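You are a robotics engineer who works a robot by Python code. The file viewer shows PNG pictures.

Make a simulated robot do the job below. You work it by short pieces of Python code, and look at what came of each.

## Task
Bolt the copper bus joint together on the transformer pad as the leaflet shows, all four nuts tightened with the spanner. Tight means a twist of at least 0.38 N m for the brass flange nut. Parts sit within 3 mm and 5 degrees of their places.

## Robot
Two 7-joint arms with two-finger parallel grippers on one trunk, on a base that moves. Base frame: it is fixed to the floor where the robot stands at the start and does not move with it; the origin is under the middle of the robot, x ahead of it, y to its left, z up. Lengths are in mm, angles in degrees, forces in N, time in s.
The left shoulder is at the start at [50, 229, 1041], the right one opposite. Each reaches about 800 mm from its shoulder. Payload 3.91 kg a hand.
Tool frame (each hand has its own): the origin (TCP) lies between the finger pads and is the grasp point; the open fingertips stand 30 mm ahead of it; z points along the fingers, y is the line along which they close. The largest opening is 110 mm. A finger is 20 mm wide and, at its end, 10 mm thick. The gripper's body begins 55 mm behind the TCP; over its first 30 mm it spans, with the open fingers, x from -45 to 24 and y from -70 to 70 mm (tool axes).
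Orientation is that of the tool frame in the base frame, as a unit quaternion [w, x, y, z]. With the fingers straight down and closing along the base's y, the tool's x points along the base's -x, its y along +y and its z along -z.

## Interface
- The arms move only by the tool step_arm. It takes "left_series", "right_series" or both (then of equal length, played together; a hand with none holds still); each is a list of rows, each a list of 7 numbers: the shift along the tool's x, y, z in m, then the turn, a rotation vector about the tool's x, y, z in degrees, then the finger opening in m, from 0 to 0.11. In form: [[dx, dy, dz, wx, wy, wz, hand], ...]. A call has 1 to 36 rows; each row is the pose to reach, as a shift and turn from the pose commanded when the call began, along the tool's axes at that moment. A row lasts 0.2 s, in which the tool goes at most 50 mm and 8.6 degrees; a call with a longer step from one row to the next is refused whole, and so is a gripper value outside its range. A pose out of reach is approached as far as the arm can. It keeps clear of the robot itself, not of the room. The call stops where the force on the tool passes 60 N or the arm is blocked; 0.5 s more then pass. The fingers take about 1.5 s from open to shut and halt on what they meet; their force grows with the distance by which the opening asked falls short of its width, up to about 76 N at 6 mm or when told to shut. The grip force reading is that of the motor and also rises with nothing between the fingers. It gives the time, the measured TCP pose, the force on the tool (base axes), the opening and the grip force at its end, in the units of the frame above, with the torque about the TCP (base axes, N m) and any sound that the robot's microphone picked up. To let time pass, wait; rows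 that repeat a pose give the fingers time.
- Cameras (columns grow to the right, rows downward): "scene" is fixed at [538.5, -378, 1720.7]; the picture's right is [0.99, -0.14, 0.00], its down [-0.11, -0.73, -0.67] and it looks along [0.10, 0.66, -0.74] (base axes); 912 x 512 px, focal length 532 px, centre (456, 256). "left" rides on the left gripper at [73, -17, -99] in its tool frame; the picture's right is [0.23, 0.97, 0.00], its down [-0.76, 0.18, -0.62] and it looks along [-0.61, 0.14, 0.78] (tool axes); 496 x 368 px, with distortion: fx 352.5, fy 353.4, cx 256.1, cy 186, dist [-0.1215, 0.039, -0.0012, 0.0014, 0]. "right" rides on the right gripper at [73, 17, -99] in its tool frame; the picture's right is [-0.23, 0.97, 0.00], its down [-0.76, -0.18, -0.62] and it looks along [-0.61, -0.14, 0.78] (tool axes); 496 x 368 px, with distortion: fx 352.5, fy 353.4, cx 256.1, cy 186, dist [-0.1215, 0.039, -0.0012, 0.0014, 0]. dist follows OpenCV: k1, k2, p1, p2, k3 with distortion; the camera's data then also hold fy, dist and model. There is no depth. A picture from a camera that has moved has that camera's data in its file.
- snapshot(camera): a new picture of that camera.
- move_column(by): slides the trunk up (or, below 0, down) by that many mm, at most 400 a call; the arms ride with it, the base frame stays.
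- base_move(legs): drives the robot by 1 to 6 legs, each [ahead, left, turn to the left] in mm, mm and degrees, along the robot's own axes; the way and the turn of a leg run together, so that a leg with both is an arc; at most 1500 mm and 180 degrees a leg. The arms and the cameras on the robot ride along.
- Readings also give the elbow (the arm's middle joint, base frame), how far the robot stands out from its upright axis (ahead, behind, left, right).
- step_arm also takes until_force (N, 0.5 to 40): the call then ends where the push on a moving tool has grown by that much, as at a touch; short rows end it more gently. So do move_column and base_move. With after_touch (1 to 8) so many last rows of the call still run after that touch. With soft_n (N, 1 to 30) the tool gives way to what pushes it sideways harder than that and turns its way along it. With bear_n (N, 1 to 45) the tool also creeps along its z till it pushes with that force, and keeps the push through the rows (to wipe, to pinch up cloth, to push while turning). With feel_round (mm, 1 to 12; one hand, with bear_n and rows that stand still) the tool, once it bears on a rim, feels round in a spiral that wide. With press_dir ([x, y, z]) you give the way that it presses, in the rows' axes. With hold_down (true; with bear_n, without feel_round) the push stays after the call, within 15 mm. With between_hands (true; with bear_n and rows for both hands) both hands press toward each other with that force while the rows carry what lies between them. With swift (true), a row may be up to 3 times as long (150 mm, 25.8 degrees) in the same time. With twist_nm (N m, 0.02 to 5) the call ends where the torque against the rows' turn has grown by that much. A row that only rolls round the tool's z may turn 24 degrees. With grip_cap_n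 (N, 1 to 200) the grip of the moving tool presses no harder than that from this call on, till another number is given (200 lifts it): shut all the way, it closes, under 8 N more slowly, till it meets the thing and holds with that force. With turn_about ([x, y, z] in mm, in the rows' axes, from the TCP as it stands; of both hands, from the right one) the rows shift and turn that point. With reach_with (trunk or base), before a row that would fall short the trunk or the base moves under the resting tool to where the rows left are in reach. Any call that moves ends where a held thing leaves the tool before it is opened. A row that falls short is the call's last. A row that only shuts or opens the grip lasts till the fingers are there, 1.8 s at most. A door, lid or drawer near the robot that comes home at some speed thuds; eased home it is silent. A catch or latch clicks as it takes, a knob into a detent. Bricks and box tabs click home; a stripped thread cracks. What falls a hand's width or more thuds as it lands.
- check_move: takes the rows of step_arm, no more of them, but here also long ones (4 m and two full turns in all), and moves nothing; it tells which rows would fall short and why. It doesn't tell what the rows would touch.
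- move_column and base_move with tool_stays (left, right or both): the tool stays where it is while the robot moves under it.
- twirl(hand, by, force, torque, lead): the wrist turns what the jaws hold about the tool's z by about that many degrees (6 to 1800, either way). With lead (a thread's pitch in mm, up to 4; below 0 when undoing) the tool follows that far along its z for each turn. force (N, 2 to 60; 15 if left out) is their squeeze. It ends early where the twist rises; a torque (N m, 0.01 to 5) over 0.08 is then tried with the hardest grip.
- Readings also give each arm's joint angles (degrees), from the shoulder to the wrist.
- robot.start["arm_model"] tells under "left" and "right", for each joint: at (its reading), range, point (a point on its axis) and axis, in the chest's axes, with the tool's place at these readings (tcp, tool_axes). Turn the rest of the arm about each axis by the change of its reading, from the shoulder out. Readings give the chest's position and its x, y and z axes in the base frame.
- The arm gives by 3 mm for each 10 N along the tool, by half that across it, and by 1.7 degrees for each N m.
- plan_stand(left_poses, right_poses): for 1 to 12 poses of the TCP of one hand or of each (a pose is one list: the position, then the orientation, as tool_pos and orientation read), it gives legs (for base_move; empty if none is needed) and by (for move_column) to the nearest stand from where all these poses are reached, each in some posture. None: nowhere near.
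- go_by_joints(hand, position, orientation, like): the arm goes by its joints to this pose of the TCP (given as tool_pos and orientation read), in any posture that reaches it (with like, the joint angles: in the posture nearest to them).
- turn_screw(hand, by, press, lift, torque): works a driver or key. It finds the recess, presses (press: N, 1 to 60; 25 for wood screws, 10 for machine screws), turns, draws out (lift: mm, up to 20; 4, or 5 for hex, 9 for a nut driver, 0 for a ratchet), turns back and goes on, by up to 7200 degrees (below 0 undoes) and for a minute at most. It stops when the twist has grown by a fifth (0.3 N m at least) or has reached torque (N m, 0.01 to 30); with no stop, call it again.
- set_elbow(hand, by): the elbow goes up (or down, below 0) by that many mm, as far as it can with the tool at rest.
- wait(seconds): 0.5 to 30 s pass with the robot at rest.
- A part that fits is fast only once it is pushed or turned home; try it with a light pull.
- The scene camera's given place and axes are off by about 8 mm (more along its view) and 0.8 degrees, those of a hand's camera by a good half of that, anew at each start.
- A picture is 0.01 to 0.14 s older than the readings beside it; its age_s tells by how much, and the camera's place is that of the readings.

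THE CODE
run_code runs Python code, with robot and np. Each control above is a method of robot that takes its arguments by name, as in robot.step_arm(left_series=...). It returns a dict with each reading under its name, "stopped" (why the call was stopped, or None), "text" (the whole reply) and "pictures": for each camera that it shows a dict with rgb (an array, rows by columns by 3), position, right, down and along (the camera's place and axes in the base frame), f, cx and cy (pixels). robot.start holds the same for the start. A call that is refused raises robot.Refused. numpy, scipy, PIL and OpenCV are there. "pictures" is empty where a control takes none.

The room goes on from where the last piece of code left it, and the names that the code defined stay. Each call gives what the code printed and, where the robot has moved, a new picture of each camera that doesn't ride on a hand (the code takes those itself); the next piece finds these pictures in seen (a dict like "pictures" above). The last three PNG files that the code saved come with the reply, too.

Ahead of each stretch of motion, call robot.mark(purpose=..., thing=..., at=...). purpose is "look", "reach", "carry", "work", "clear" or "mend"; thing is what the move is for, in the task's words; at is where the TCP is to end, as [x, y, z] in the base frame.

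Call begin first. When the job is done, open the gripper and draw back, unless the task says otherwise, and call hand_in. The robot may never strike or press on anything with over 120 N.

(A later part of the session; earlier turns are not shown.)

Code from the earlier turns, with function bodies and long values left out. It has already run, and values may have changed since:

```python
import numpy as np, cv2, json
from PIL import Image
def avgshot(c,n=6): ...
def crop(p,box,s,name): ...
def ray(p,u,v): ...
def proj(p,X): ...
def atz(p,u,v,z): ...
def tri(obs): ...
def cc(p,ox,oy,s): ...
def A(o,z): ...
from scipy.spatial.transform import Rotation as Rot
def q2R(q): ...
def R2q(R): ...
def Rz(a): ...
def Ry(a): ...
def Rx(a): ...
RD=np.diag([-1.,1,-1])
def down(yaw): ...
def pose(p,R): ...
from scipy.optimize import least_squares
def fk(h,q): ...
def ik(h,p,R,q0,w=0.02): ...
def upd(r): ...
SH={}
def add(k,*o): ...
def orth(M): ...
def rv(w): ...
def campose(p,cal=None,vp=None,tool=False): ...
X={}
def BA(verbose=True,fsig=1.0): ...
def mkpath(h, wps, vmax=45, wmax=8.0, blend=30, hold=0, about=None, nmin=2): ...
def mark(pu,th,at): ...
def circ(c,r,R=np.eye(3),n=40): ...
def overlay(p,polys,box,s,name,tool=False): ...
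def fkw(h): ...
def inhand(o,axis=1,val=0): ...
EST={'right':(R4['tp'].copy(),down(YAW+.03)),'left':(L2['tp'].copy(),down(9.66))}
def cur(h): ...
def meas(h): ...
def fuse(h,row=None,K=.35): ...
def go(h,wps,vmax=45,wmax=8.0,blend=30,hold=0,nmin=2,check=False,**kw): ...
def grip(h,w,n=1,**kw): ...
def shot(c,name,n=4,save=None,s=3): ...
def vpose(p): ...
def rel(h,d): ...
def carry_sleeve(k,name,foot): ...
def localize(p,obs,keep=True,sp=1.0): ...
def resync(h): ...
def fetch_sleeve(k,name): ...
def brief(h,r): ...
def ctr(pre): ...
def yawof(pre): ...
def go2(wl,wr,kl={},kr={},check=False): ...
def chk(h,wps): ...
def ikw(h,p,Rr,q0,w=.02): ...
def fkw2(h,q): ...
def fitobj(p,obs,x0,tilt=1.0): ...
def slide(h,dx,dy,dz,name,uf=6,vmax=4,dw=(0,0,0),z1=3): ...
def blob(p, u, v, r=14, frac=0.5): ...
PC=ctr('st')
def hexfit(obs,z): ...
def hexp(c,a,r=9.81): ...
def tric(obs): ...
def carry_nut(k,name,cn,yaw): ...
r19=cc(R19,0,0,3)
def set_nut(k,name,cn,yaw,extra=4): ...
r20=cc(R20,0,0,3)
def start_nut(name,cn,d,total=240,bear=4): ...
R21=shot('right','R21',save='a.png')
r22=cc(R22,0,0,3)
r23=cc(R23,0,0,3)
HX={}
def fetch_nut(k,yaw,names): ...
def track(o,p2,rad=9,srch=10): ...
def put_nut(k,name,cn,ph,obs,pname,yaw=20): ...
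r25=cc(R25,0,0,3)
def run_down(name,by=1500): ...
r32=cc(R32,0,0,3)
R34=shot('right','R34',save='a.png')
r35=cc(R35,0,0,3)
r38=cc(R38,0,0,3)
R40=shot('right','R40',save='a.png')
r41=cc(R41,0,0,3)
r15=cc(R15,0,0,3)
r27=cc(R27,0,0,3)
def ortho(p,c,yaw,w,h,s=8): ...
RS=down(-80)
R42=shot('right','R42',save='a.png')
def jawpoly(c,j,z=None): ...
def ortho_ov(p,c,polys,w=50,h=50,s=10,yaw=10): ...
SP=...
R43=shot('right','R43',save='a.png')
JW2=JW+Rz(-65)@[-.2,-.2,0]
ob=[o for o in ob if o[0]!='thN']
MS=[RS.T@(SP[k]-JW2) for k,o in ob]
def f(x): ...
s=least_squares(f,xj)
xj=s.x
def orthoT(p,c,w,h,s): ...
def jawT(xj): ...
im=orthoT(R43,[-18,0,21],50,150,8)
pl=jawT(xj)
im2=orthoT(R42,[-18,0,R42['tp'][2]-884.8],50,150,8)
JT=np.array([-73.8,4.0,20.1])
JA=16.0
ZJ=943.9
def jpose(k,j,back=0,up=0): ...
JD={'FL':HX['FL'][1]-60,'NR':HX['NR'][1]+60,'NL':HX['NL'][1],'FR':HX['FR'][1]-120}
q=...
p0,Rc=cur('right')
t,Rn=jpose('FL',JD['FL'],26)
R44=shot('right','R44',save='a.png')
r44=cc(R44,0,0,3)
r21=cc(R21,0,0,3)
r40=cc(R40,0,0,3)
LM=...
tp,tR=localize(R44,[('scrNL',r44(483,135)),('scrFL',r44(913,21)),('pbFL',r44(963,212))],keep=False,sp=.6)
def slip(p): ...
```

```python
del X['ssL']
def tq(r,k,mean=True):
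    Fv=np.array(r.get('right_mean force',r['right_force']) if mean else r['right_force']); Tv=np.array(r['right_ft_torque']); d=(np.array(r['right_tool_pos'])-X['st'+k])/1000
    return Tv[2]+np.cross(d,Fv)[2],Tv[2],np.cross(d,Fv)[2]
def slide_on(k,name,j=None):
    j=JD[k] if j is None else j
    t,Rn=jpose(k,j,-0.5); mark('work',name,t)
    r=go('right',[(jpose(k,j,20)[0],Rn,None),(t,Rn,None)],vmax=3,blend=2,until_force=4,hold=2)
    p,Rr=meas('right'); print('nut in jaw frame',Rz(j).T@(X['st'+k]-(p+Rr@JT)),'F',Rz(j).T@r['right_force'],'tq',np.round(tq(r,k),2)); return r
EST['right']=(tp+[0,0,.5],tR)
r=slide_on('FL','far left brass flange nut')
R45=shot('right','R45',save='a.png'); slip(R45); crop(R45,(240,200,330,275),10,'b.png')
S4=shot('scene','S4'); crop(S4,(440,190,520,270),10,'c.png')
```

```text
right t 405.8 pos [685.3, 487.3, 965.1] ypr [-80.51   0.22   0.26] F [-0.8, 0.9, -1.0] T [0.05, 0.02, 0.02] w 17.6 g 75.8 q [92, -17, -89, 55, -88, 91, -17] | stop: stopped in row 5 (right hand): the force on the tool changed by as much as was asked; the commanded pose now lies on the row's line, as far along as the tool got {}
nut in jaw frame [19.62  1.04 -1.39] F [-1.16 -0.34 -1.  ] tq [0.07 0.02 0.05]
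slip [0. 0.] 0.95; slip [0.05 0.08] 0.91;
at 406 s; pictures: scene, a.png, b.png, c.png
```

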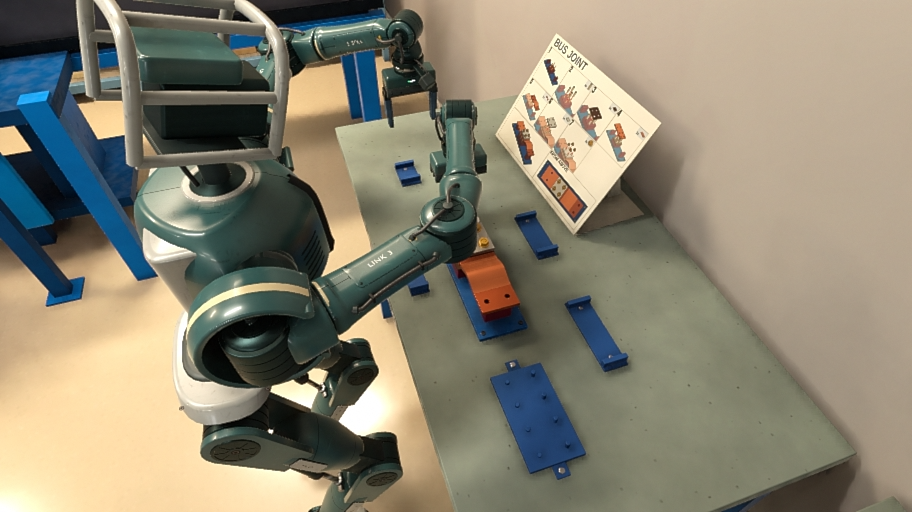

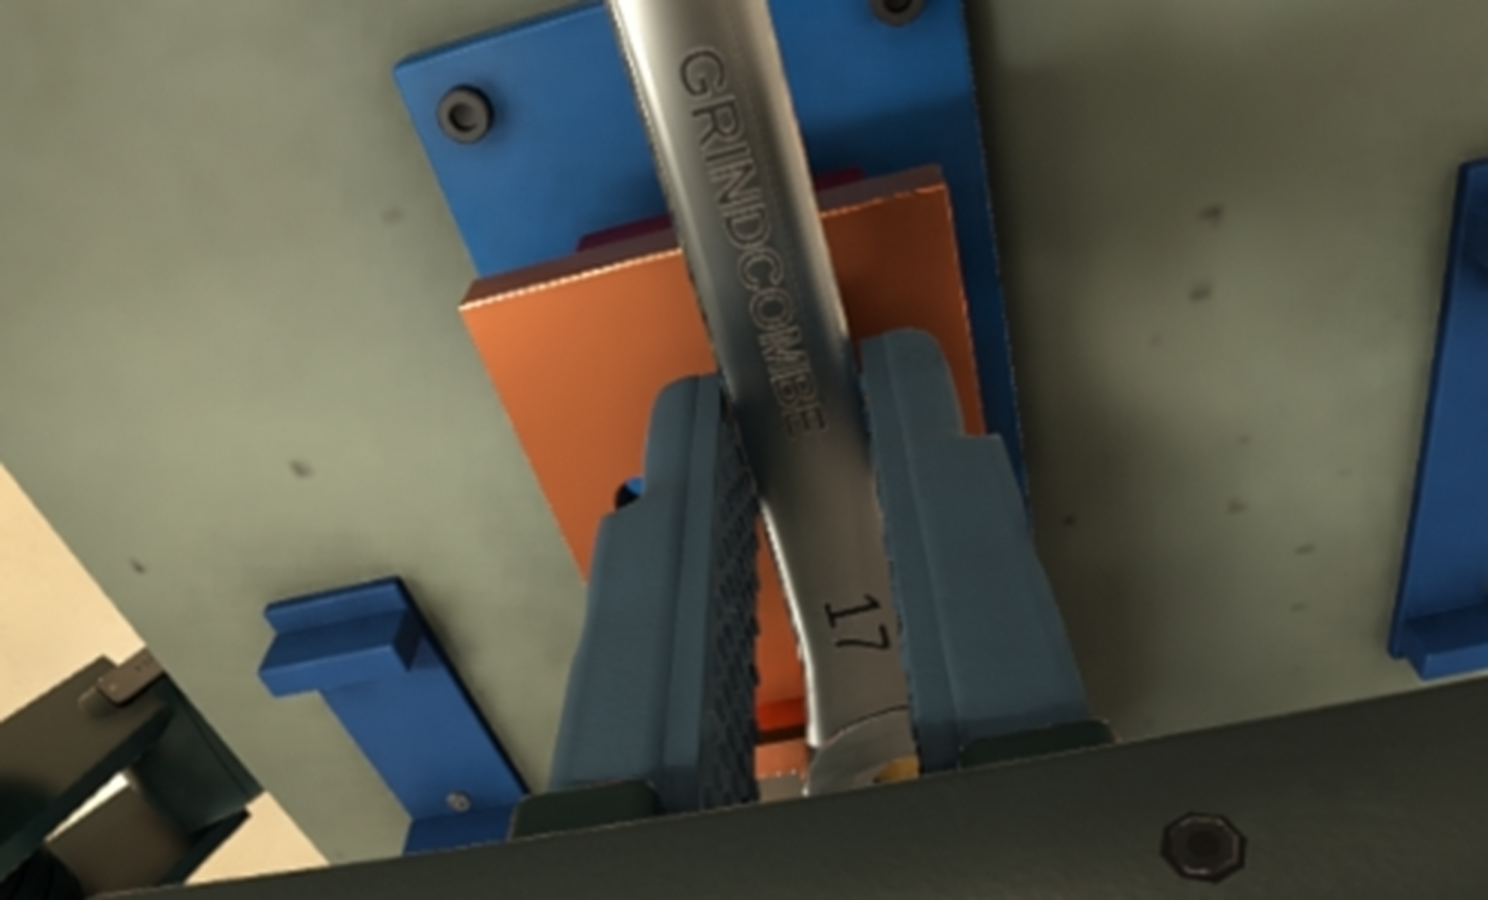

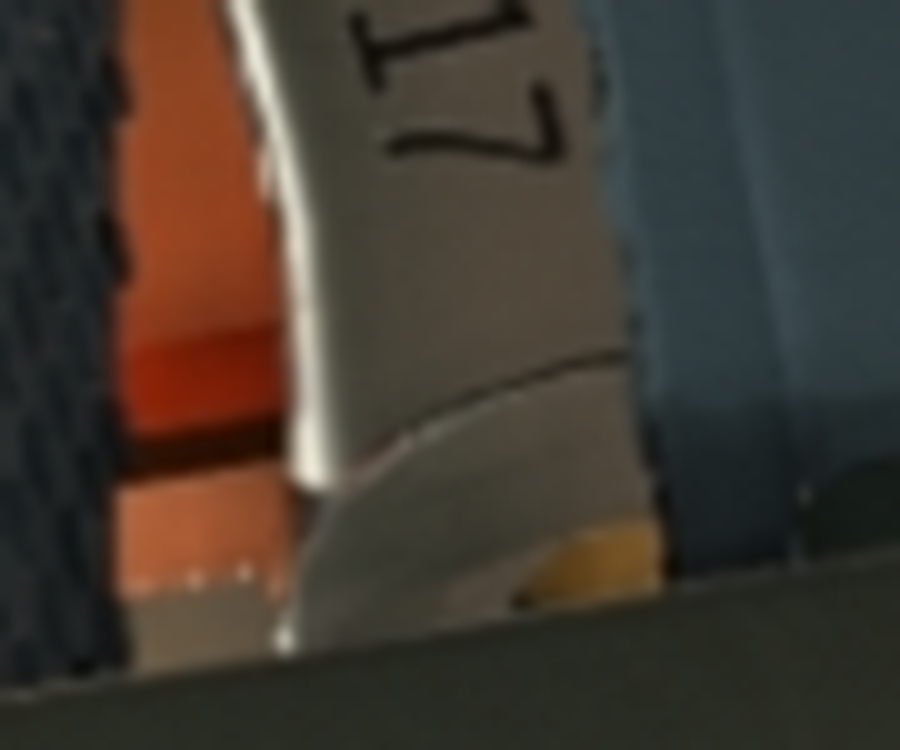

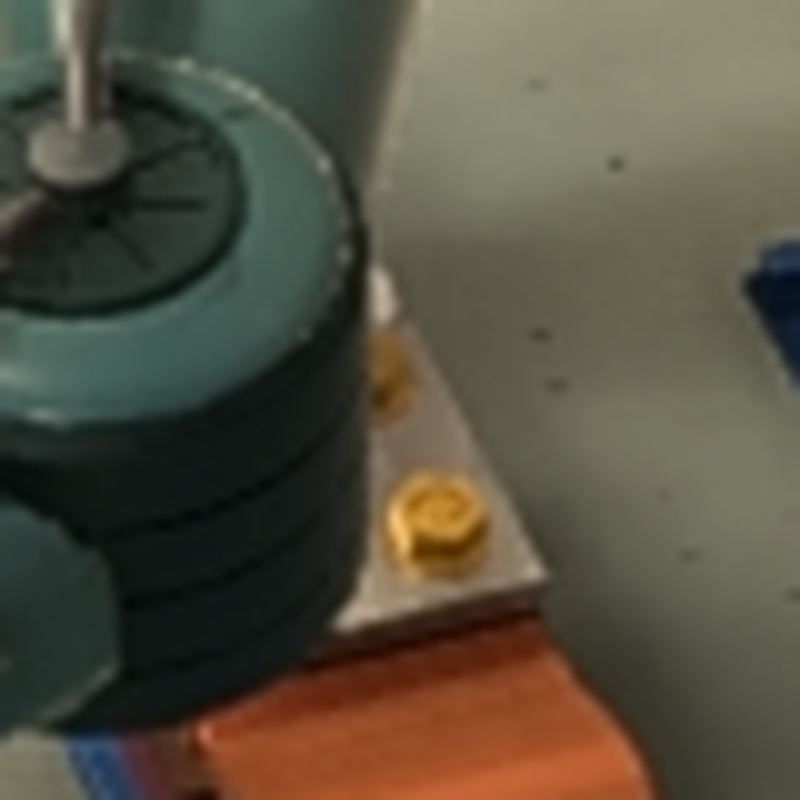

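```python
r45=cc(R45,0,0,3)
X['pbNL'],e=tric([r38(1471,183),r44(482,330),cc(SH['S0'],0,0,1)(0,0)][:2]); print(X['pbNL'],e)
X['ssR'],e=tric([r40(1354,222),r27(1210,397),r44(468,804),r15(119,191),r35(137,361)]); print(X['ssR'],e)
X['spA'],e=tric([r44(1075,532),r41(1403,119)][:1]+[r23(988,197),r21(606,131),r27(348,244),r40(404,38)]); print(X['spA'],e)
tp,tR=localize(R45,[('scrNL',r45(463,116)),('pbFL',r45(946,185)),('pbNL',r45(461,309)),('ssR',r45(458,801)),('spA',r45(1069,520))],keep=False,sp=.6)
print(tp,Rot.from_matrix(tR@RD.T).as_euler('ZYX',degrees=True), Rz(JD['FL']).T@(X['stFL']-(tp+tR@JT)))
def rect(c,a,b): return np.array(c)+np.array([(a,b,0),(-a,b,0),(-a,-b,0),(a,-b,0),(a,b,0)])@Rz(9.85).T
def dens(P,n=10): return np.vstack([np.linspace(P[i],P[i+1],n) for i in range(len(P)-1)])
overlay(R45,[hexp(X['stFL'],HX['FL'][1]),circ(X['stFL']-[0,0,8.5],11.3),dens(rect(np.r_[PC[:2],933.5],38,40)),jawT(xj)@tR.T+tp],(240,200,330,285),10,'a.png')
```

```text
[634.31 499.15 913.43] [0.1, 0.1]
[576.53 322.75 866.07] [0.5, 0.4, 0.4, 0.1, 0.2]
[749.06 407.84 858.35] [0.2, 0.4, 0.0, 0.1, 0.3]
loc [ 0.33  1.16 -1.29 -0.15  0.01  0.1 ] res px [ 1.1  0.9 -0.4 -1.6 -0.2  0.1 -0.   0.4 -0.4  0.4]
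[686.09 488.16 963.87] [-80.41   0.08   0.23] [19.99 -0.13 -0.34]
at 406 s; pictures: a.png
```

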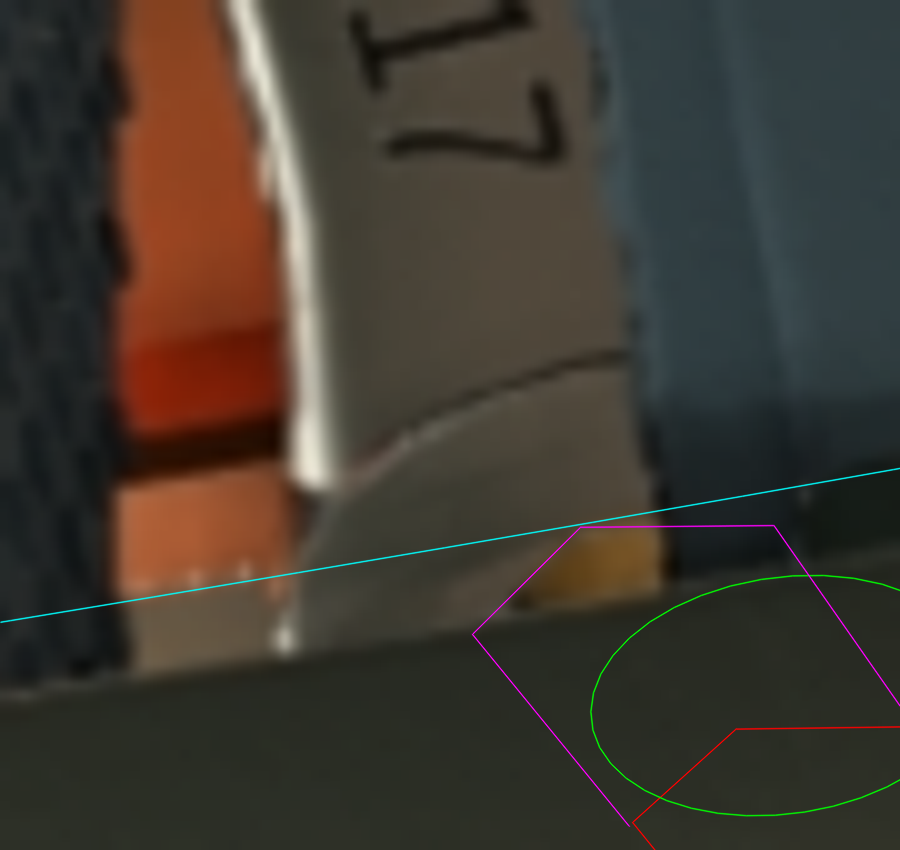

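```python
JDT=np.array([-np.cos(np.radians(JA)),np.sin(np.radians(JA)),0])
print(down(-80.6)@JDT,Rz(JD['FL'])[:,0])
def feel_on(k,name,j=None,fr=2.5):
    j=JD[k] if j is None else j
    mark('work',name,jpose(k,j)[0])
    r=upd(robot.step_arm(right_series=[[0,0,0,0,0,0,0]]*3,bear_n=6,feel_round=fr,press_dir=JDT.tolist())); brief('right',r); resync('right')
    p,Rr=cur('right'); print('nut in jaw frame',Rz(j).T@(X['st'+k]-(p+Rr@JT)),'F',Rz(j).T@r['right_force'],'tq',np.round(tq(r,k,False),2)); return r
r=feel_on('FL','far left brass flange nut')
R46=shot('right','R46',save='a.png'); slip(R46); crop(R46,(240,200,330,275),10,'b.png')
```

```text
[ 0.43 -0.9   0.  ] [ 0.43 -0.9  -0.  ]
right t 410.0 pos [694.4, 471.5, 966.3] ypr [-80.91   0.87   0.31] F [0.1, 2.5, -1.3] T [0.08, 0.0, 0.05] w 17.6 g 76.1 q [92, -13, -89, 59, -88, 90, -17] | stop: stopped in row 3 (right hand): it sank and bears again, or is held from two sides; the commanded pose is now the measured one {'right_mean force': [-0.57, 2.8, -0.91], 'the right tool went since the first touch': [8.3, -15.8, 0.4]}
sync [694.89 471.4  965.55]
nut in jaw frame [ 1.48 -0.37 -1.02] F [-2.22  1.16 -1.3 ] tq [ 0.    0.05 -0.05]
slip [-0.1  -0.11] 0.95; slip [-0.    0.28] 0.91;
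at 410 s; pictures: scene, a.png, b.png
```

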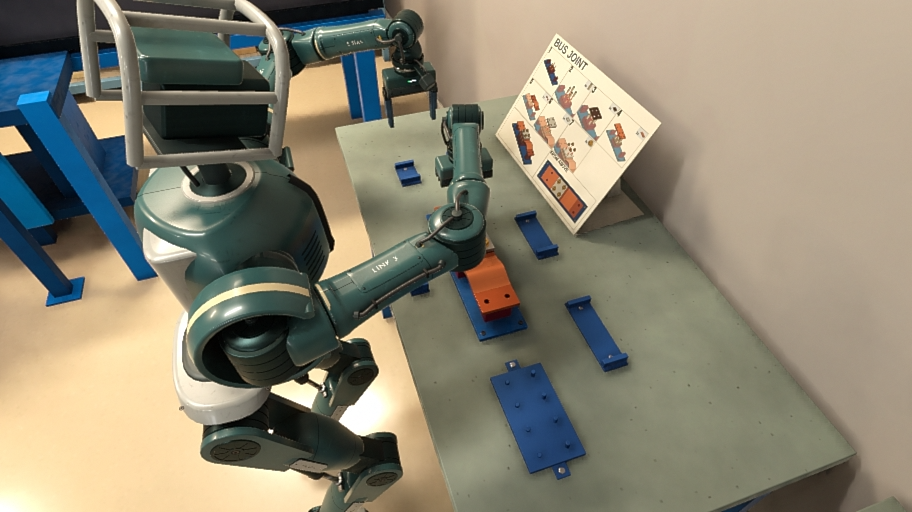

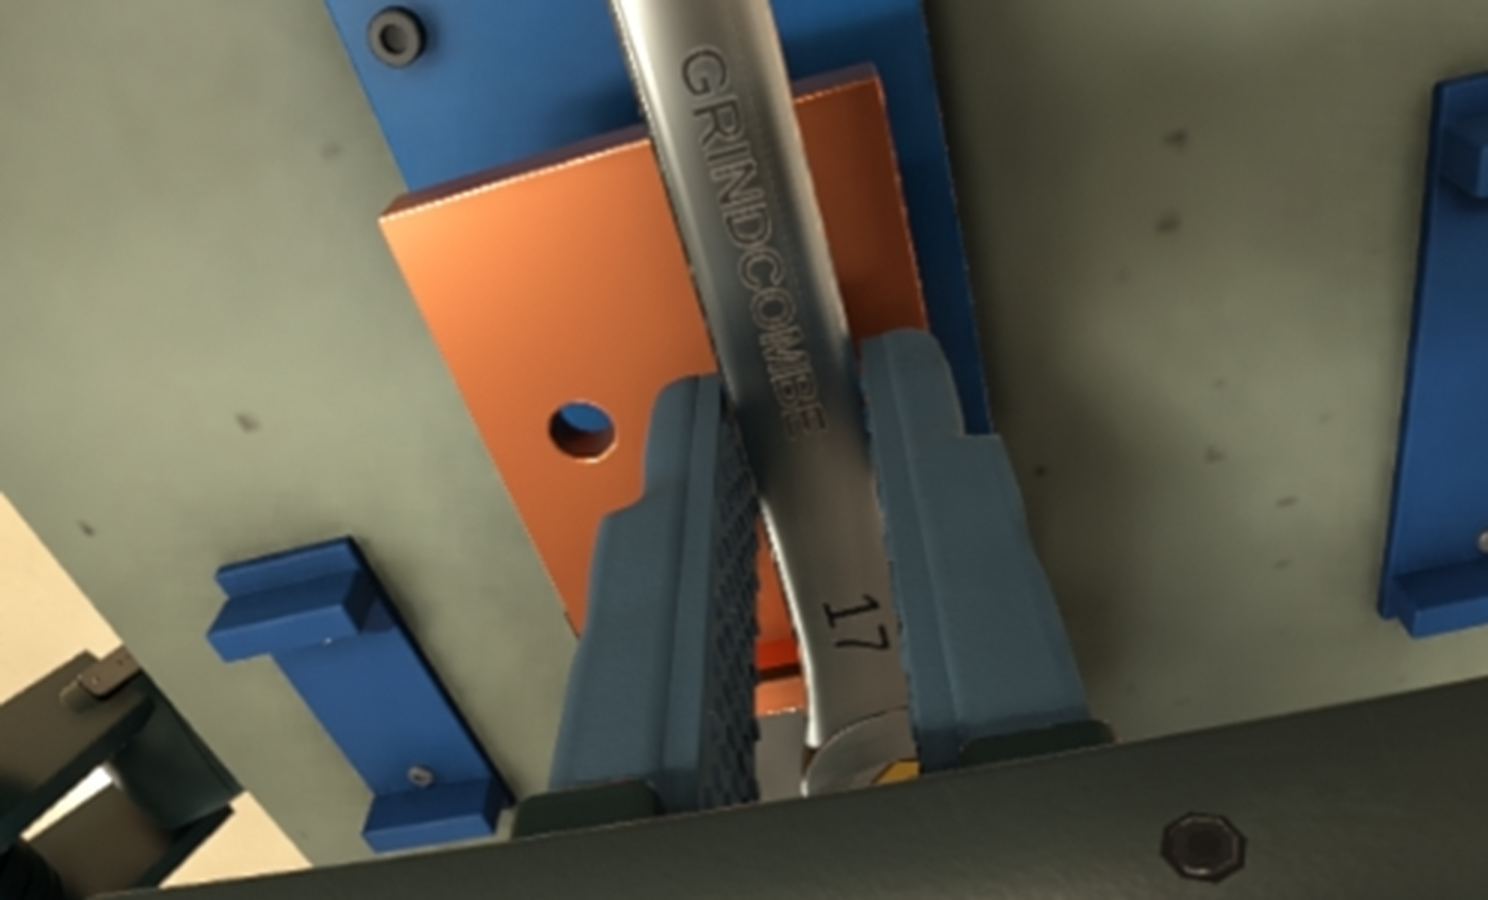

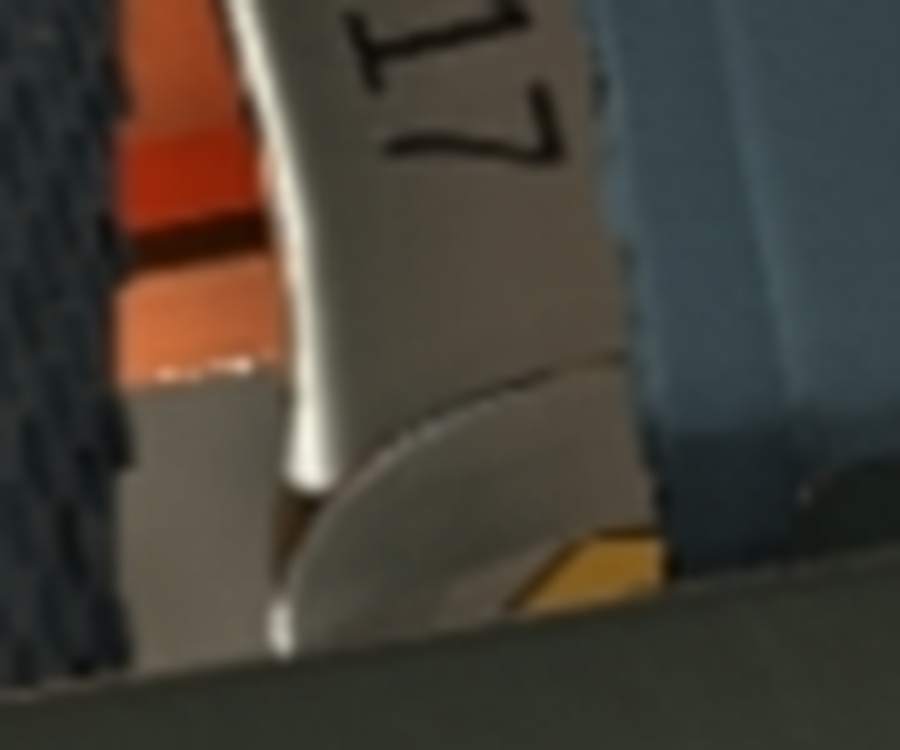

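```python
r46=cc(R46,0,0,3)
tp,tR=localize(R46,[('scrNL',r46(394,37)),('pbNL',r46(380,219)),('ssR',r46(420,775)),('spA',r46(1040,470)),('phN',r46(583,431))],keep=False,sp=.6)
JN=tR.T@(X['stFL']-tp); print('nut in tool',JN, inhand(cc(R46,240,200,10)(590,541),2,JN[2]), tp)
def turn(k,angs,JN,**kw):
    p,Rr=cur('right'); ax=Rr.T@[0,0,-1.]
    rows=[[0,0,0,*(ax*a),0] for a in angs]
    r=upd(robot.step_arm(right_series=rows,turn_about=[float(x) for x in JN],**kw)); brief('right',r); resync('right')
    print('   torque on nut',np.round(tq(r,k),2), 'sound' in r['text'] and r['text']); return r
mark('work','far left brass flange nut',jpose('FL',JD['FL']-20)[0])
r=turn('FL',np.arange(1,26)*.4,JN,twist_nm=0.12)
R47=shot('right','R47'); slip(R47); crop(R47,(240,200,330,275),10,'b.png')
```

```text
loc [-0.05  0.31 -0.51 -0.05 -0.07 -0.07] res px [ 1.2  0.1 -0.2 -0.6  0.   0.1 -0.1 -0.2 -0.8  0.5]
nut in tool [-75.6    4.07  20.57] [-65.93   1.35  20.57] [694.9  471.69 964.95]
right t 415.3 pos [708.6, 474.4, 965.3] ypr [-90.97   0.57   0.08] F [-1.2, 1.6, -1.2] T [-0.05, -0.04, 0.0] w 17.6 g 76.1 q [92, -15, -89, 54, -88, 91, -10] | stop: None {}
sync [708.55 473.69 964.98]
   torque on nut [0.09 0.   0.09] False
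slip [-0.1  -0.11] 0.94; slip [-0.    0.28] 0.82;
at 415 s; pictures: scene, b.png
```

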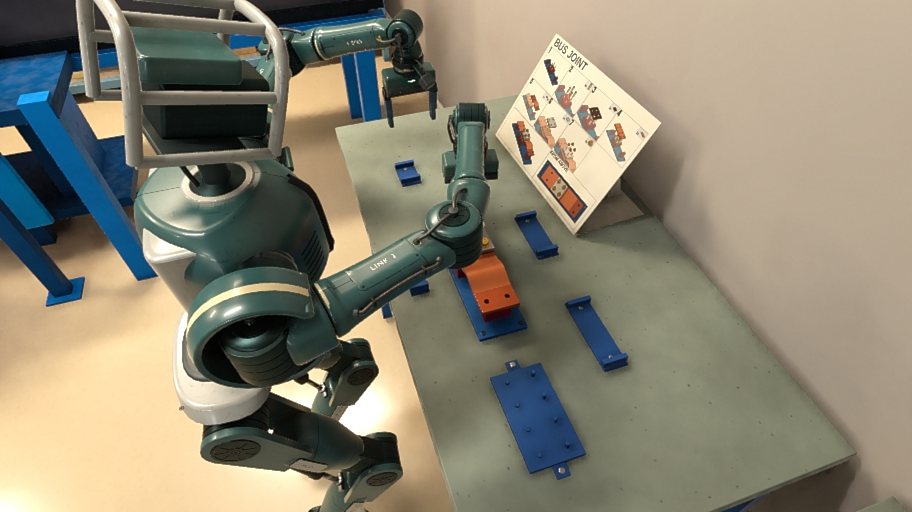

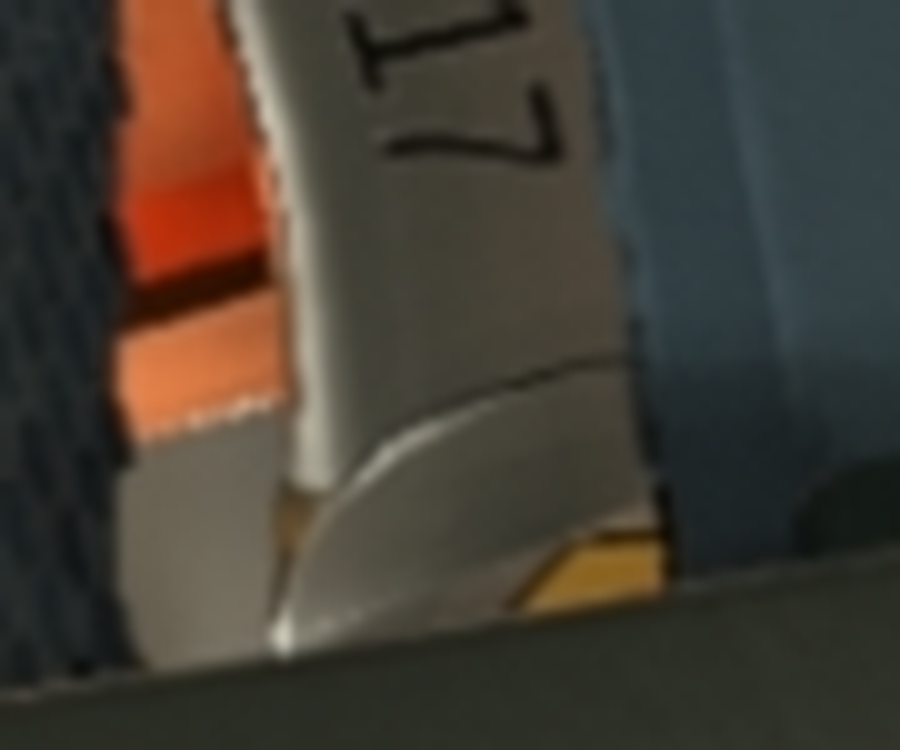

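```python
r=turn('FL',np.r_[np.arange(1,21)*.75,15,15,15],JN,twist_nm=0.2)
R47=shot('right','R47'); slip(R47); crop(R47,(240,200,330,275),6,'b.png')
```

```text
right t 420.7 pos [720.2, 472.0, 965.0] ypr [-99.98   0.51   0.28] F [0.4, 0.1, -1.1] T [-0.01, -0.01, 0.0] w 17.6 g 75.9 q [92, -16, -90, 52, -88, 91, -3] | stop: stopped in row 13 (right hand): the torque grew by the amount asked; the commanded pose is now the measured one {}
sync [719.84 472.13 965.13]
   torque on nut [-0.03  0.   -0.03] False
slip [ 0.02 -0.09] 0.95; slip [-0.05  0.19] 0.74;
at 421 s; pictures: scene, b.png
```

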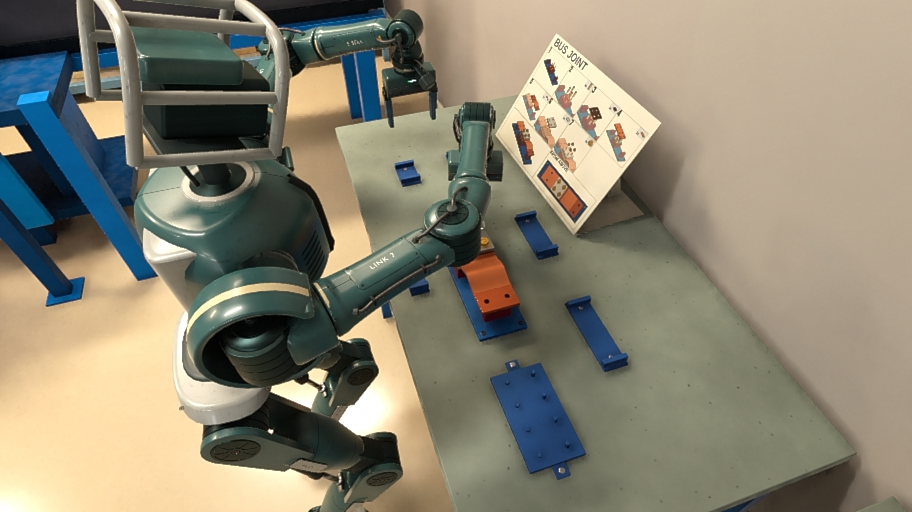

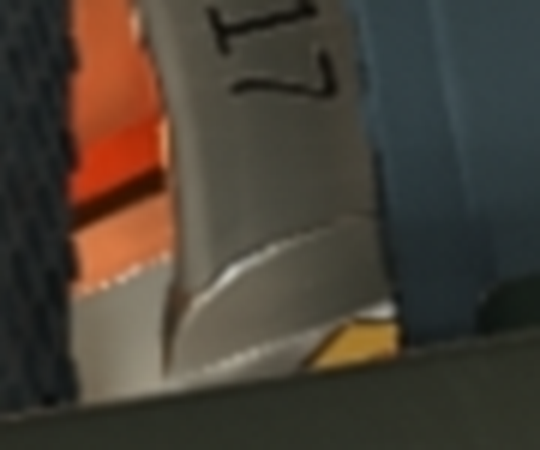

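```python
for i in range(4):
    r=turn('FL',[.35,.35,.35,.35],JN)
    if tq(r,'FL')[0]>0.45: break
R47=shot('right','R47'); slip(R47); crop(R47,(240,200,330,275),6,'b.png')
```

```text
right t 421.5 pos [720.5, 472.1, 965.3] ypr [-100.14    0.6     0.35] F [1.1, 0.2, -1.9] T [0.04, -0.06, 0.12] w 17.6 g 76.2 q [92, -16, -90, 51, -88, 90, -3] | stop: None {'right_mean force': [1.68, 0.05, -1.7]}
sync [720.62 472.33 965.27]
   torque on nut [-0.    0.12 -0.12] False
right t 422.4 pos [720.1, 472.9, 965.5] ypr [-100.55    0.85    0.41] F [0.7, -1.6, -3.2] T [0.07, -0.06, 0.18] w 17.6 g 76.6 q [92, -15, -90, 52, -89, 90, -3] | stop: None {'right_mean force': [1.36, -0.5, -2.05]}
sync [720.67 473.44 965.7 ]
   torque on nut [ 0.07  0.18 -0.11] False
right t 423.3 pos [720.1, 473.0, 965.3] ypr [-100.39    0.53    0.44] F [0.2, 0.5, -0.4] T [-0.05, -0.01, 0.27] w 17.6 g 75.8 q [92, -16, -90, 51, -89, 90, -3] | stop: None {'right_mean force': [0.18, -0.49, -0.59]}
sync [720.79 473.27 965.6 ]
   torque on nut [ 0.25  0.27 -0.02] False
right t 424.2 pos [720.9, 472.5, 966.4] ypr [-100.87    0.62    0.51] F [-0.6, 0.6, -0.4] T [-0.01, -0.05, 0.22] w 17.6 g 75.9 q [92, -16, -90, 51, -89, 90, -3] | stop: None {'right_mean force': [-0.49, 0.43, -0.17]}
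sync [721.02 473.06 966.18]
   torque on nut [0.26 0.22 0.04] False
slip [ 0.02 -0.09] 0.96; slip [-0.05  0.19] 0.74;
at 424 s; pictures: scene, b.png
```

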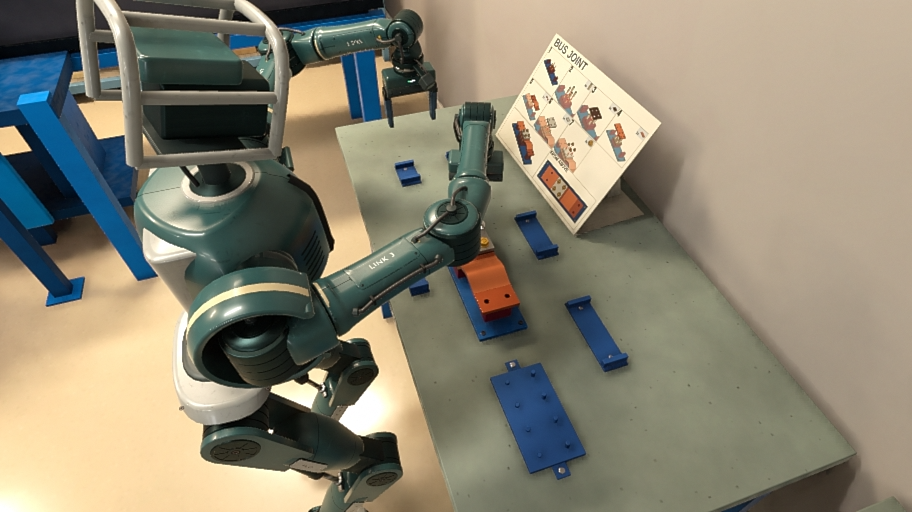

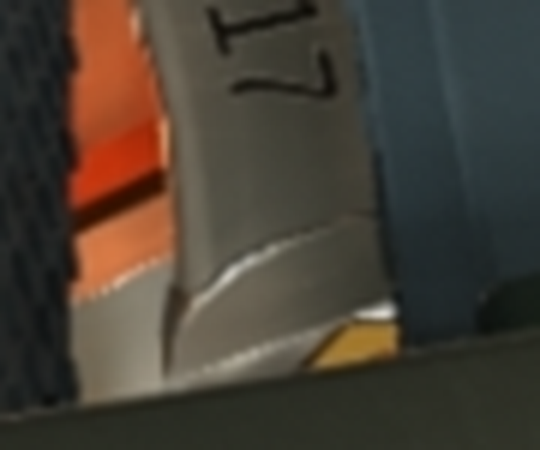

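```python
r=turn('FL',np.r_[np.arange(1,9)*1.,8,8,8],JN,twist_nm=0.4)
R47=shot('right','R47'); slip(R47); crop(R47,(240,200,330,275),6,'b.png')
```

```text
right t 426.6 pos [731.6, 471.4, 965.4] ypr [-108.8     0.49    0.49] F [-1.0, 2.9, 0.1] T [0.04, 0.03, 0.22] w 17.6 g 76.8 q [92, -16, -90, 48, -88, 91, 3] | stop: None {'right_mean force': [-1.59, 2.06, 0.03]}
sync [731.13 471.43 965.72]
   torque on nut [0.38 0.22 0.16] False
slip [ 0.05 -0.18] 0.96; slip [-0.05  0.19] 0.82;
at 427 s; pictures: scene, b.png
```

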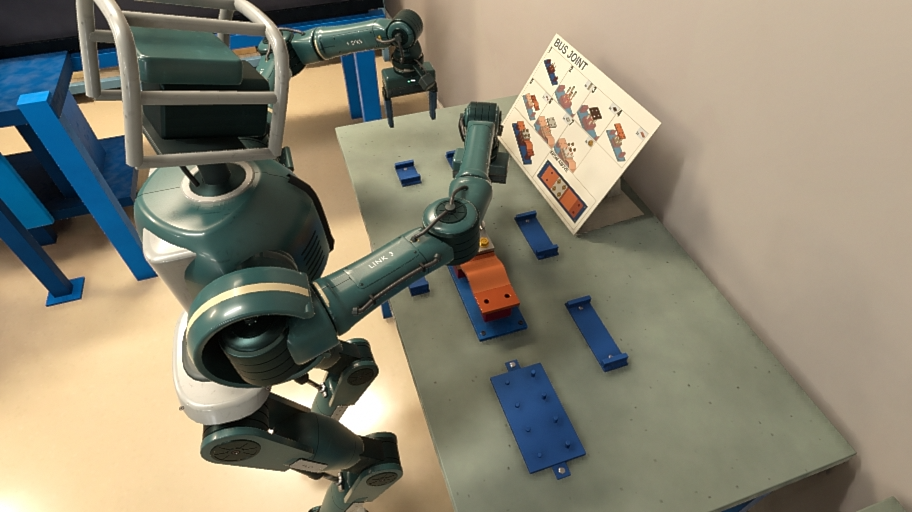

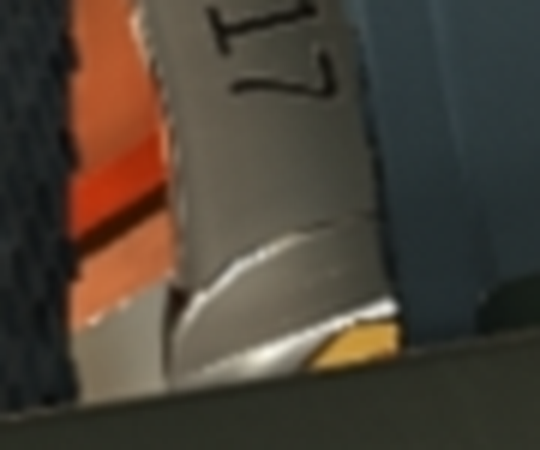

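```python
r=turn('FL',np.r_[np.arange(1,9)*11/8,11,11,11],JN,twist_nm=0.4)
print(r['text'])
R47=shot('right','R47',save='a.png'); slip(R47)
```

```text
right t 429.3 pos [745.2, 465.8, 963.8] ypr [-119.74    0.44    0.39] F [-1.4, 2.0, 0.7] T [0.04, 0.01, 0.41] w 17.6 g 75.8 q [92, -16, -90, 45, -88, 91, 11] | stop: None {'right_mean force': [-2.2, 0.68, 0.23]}
sync [745.32 465.33 964.66]
   torque on nut [0.58 0.41 0.17] False
t: 429.3
left_tool_pos: [608.4, 690.6, 1047.5]
left_orientation: [-0.006, 0.765, -0.644, 0.001]
left_force: [-0.4, 0.5, -0.4]
left_mean force: [-0.12, -0.18, 0.33]
left_ft_torque: [0.0, -0.02, -0.02]
left_width: 89.5
left_finger_force: 0.1
left_joint angles: [94.6, 73.3, -77.1, 106.6, -84.2, 106.0, -55.6]
left_elbow: [336.7, 790.1, 1149.0]
right_tool_pos: [745.2, 465.8, 963.8]
right_orientation: [0.001, 0.865, 0.502, 0.005]
right_force: [-1.4, 2.0, 0.7]
right_mean force: [-2.2, 0.68, 0.23]
right_ft_torque: [0.04, 0.01, 0.41]
right_width: 17.6
right_finger_force: 75.8
right_joint angles: [92.3, -16.3, -90.0, 45.2, -88.4, 90.8, 11.0]
right_elbow: [625.4, 186.6, 1147.9]
right joints allow a turn about the tool's z of: [160.0, -180.0]
trunk travel left (down, up): [-357.0, 146.0]
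robot x, y, heading: [271.5, 250.1, 10.1]
stands out: [589.0, 295.0, 584.0, 295.0]
chest position: [269.7, 251.8, 1136.5]
chest axes: [[0.9858, 0.1682, 0.0003], [-0.1682, 0.9858, -0.0002], [-0.0003, 0.0001, 1.0]]
slip [ 0.02 -0.09] 0.98; slip [-0.03  0.13] 0.75;
at 429 s; pictures: scene, a.png
```

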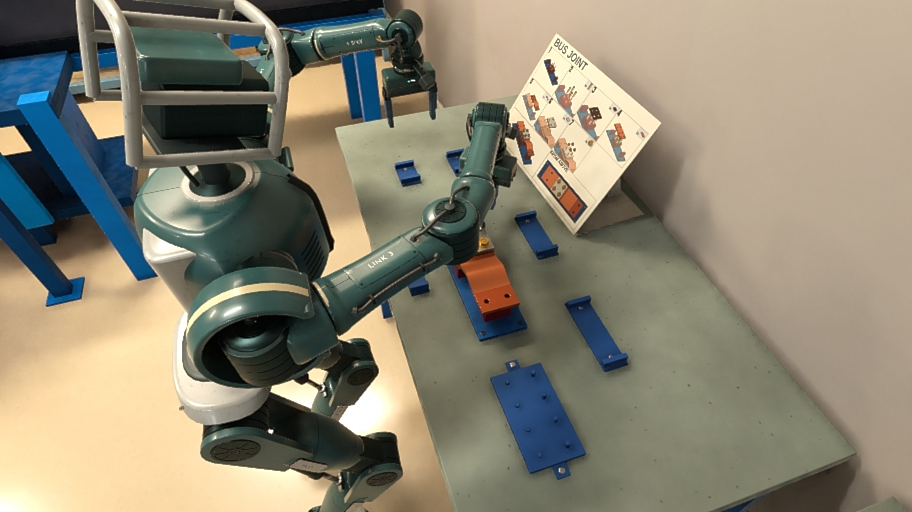

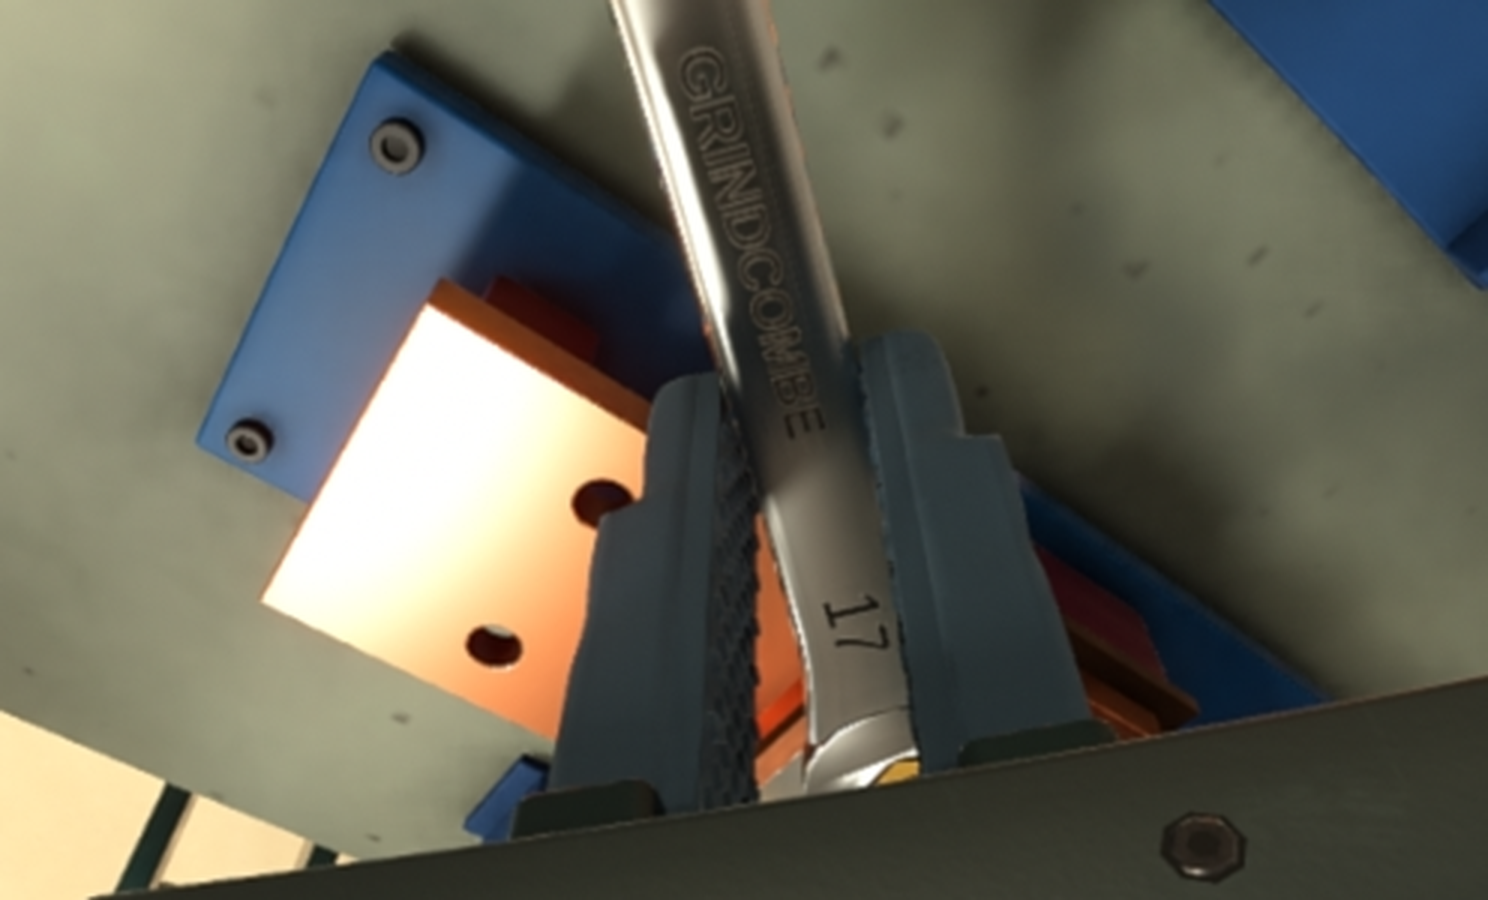

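```python
TQ={'FL':0.58}
JT=np.array([-75.6,4.1,20.3]); ZJ=943.8
def leave(k,name,JN):
    p,Rr=cur('right'); ax=Rr.T@[0,0,-1.]; jd=JDT-ax*(ax@JDT)
    rows=[[0,0,0,*(ax*-.5),0],[0,0,0,*(ax*-1.),0]]+[[*((-b*jd-u*ax)/1000),*(ax*-1.),0] for b,u in [(1.5,0),(5,0),(11,0),(18,1),(23,6),(25,16)]]
    mark('clear',name,p+Rr@(-25*jd-16*ax))
    r=upd(robot.step_arm(right_series=rows,turn_about=[float(x) for x in JN])); brief('right',r); resync('right')
def to_nut(k):
    p0,Rc=cur('right'); t,Rn=jpose(k,JD[k],25); mark('carry','spanner',t)
    go('right',[(np.r_[p0[:2],1000],Rc,None),(np.r_[t[:2],1000],Rn,None),(t+[0,0,1],Rn,None)],blend=14,vmax=30); resync('right')
leave('FL','far left brass flange nut',JN)
to_nut('NR')
R48=shot('right','R48',save='a.png'); slip(R48)
```

```text
right t 431.2 pos [751.3, 488.1, 971.5] ypr [-119.74    0.45    0.13] F [0.0, -0.3, -1.9] T [0.01, 0.02, -0.03] w 17.6 g 76.6 q [93, -24, -90, 31, -88, 91, 5] | stop: None {'right hand out of reach, approached as far as the arm can': 'row 8 (row 8: joint 2 at its end (1 is at the shoulder); short by 11.0 mm and 0.0 degrees)'}
sync [750.69 487.9  970.84]
right t 436.2 pos [599.4, 278.9, 964.8] ypr [33.94 -0.22 -0.07] F [0.9, 0.6, -0.7] T [0.01, -0.03, -0.03] w 17.6 g 75.6 q [90, 22, -86, 119, -89, 93, -107] | stop: None {}
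sync [599.92 279.12 964.55]
slip [ 0.29 -0.13] 0.94; slip [-0.35  0.04] 0.91;
at 436 s; pictures: scene, a.png
```

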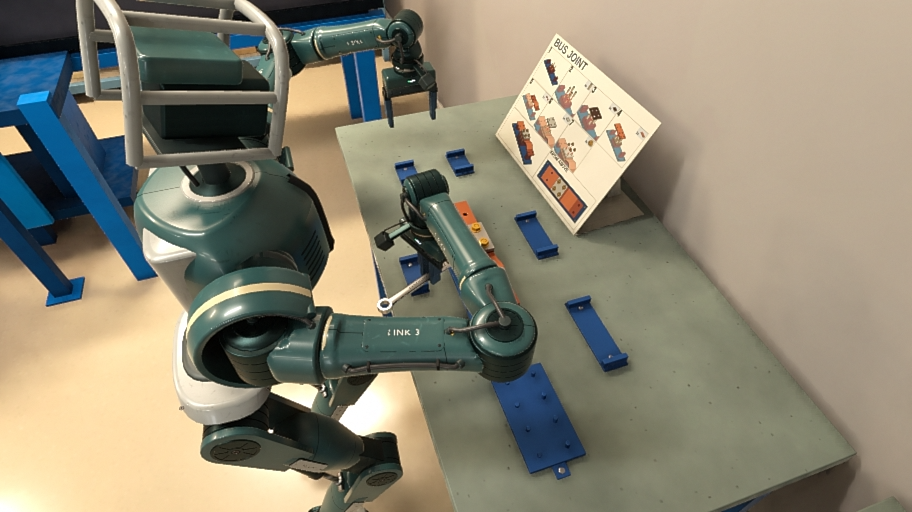

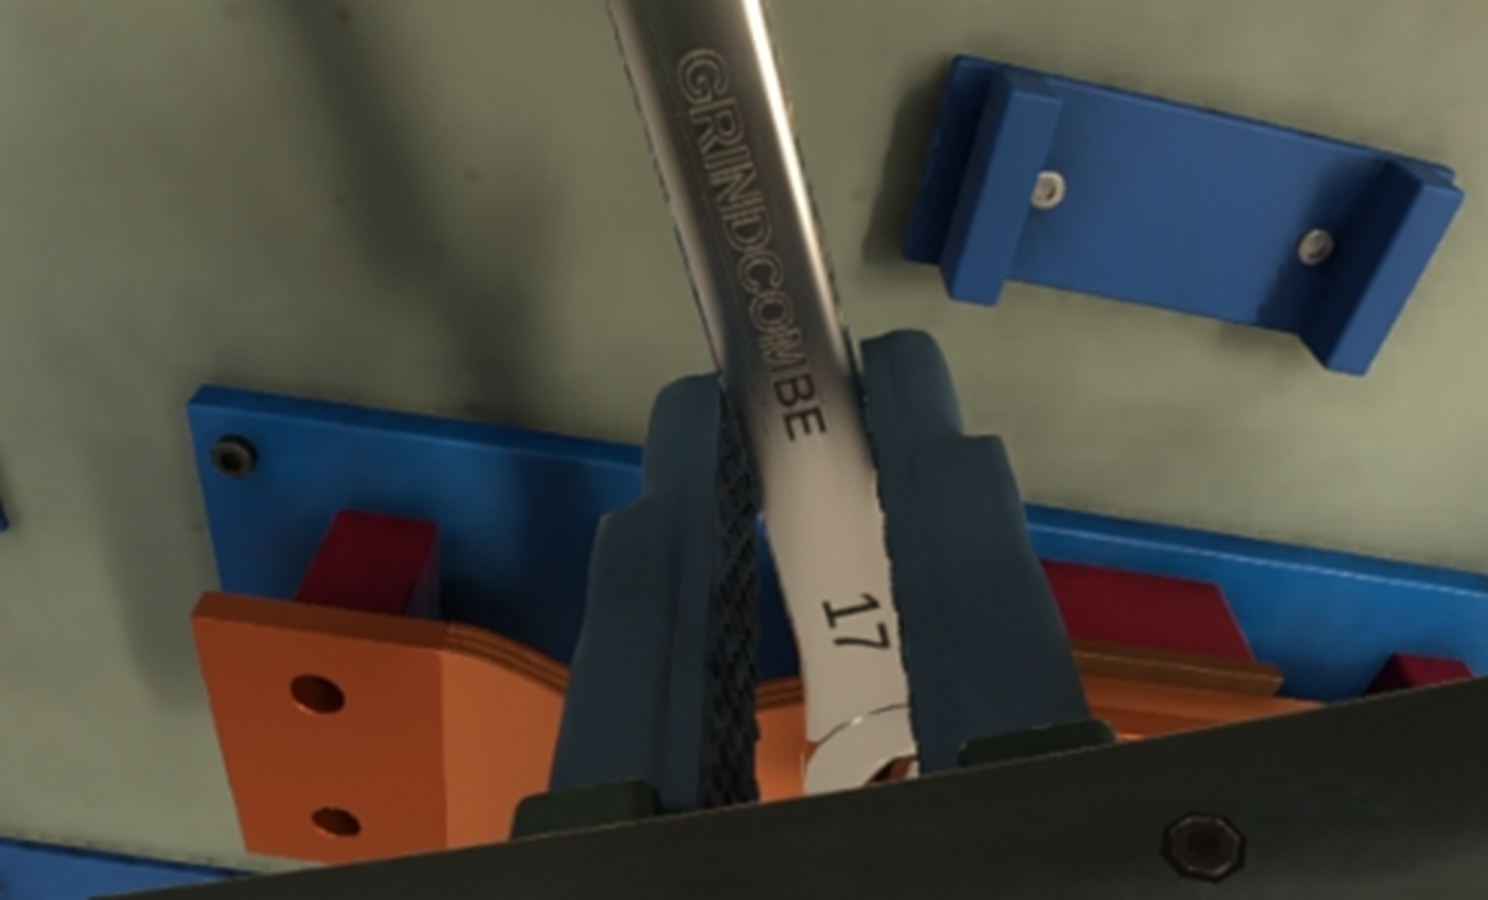

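```python
r48=cc(R48,0,0,3)
X['ssL'],e=tric([r22(1322,504),r21(1311,498),r40(1181,433),r23(65,202)]); print(X['ssL'],e)
tp,tR=localize(R48,[('scrNR',r48(231,459)),('ssR',r48(1046,190)),('ssL',r48(1316,247))],keep=False,sp=.6)
JT=np.array([-75.6,4.0,21.3])
print(tp,Rz(JD['NR']).T@(X['stNR']-(tp+tR@JT)))
print(tric([r48(317,694),r25(50,376)]),tric([r48(335,822),r25(145,560),r32(40,367)]))
a=Image.fromarray(R45['rgb']).crop((250,190,320,270)).resize((700,800),Image.LANCZOS); b=Image.fromarray(R48['rgb']).crop((250,190,320,270)).resize((700,800),Image.LANCZOS)
Image.fromarray(np.hstack([a,b])).save('a.png')
```

```text
[566.99 378.3  867.08] [0.2, 0.2, 0.2, 0.0]
loc [ 0.54  0.53  0.03  0.07  0.02 -0.24] res px [-0.4 -0.9  1.   0.4 -0.7  0.6]
[600.52 279.68 964.55] [26.01  1.19 -0.41]
(array([698.74, 215.28, 921.99]), [0.0, 0.0]) (array([740.81, 221.94, 921.46]), [0.1, 0.2, 0.1])
at 436 s; pictures: a.png
```

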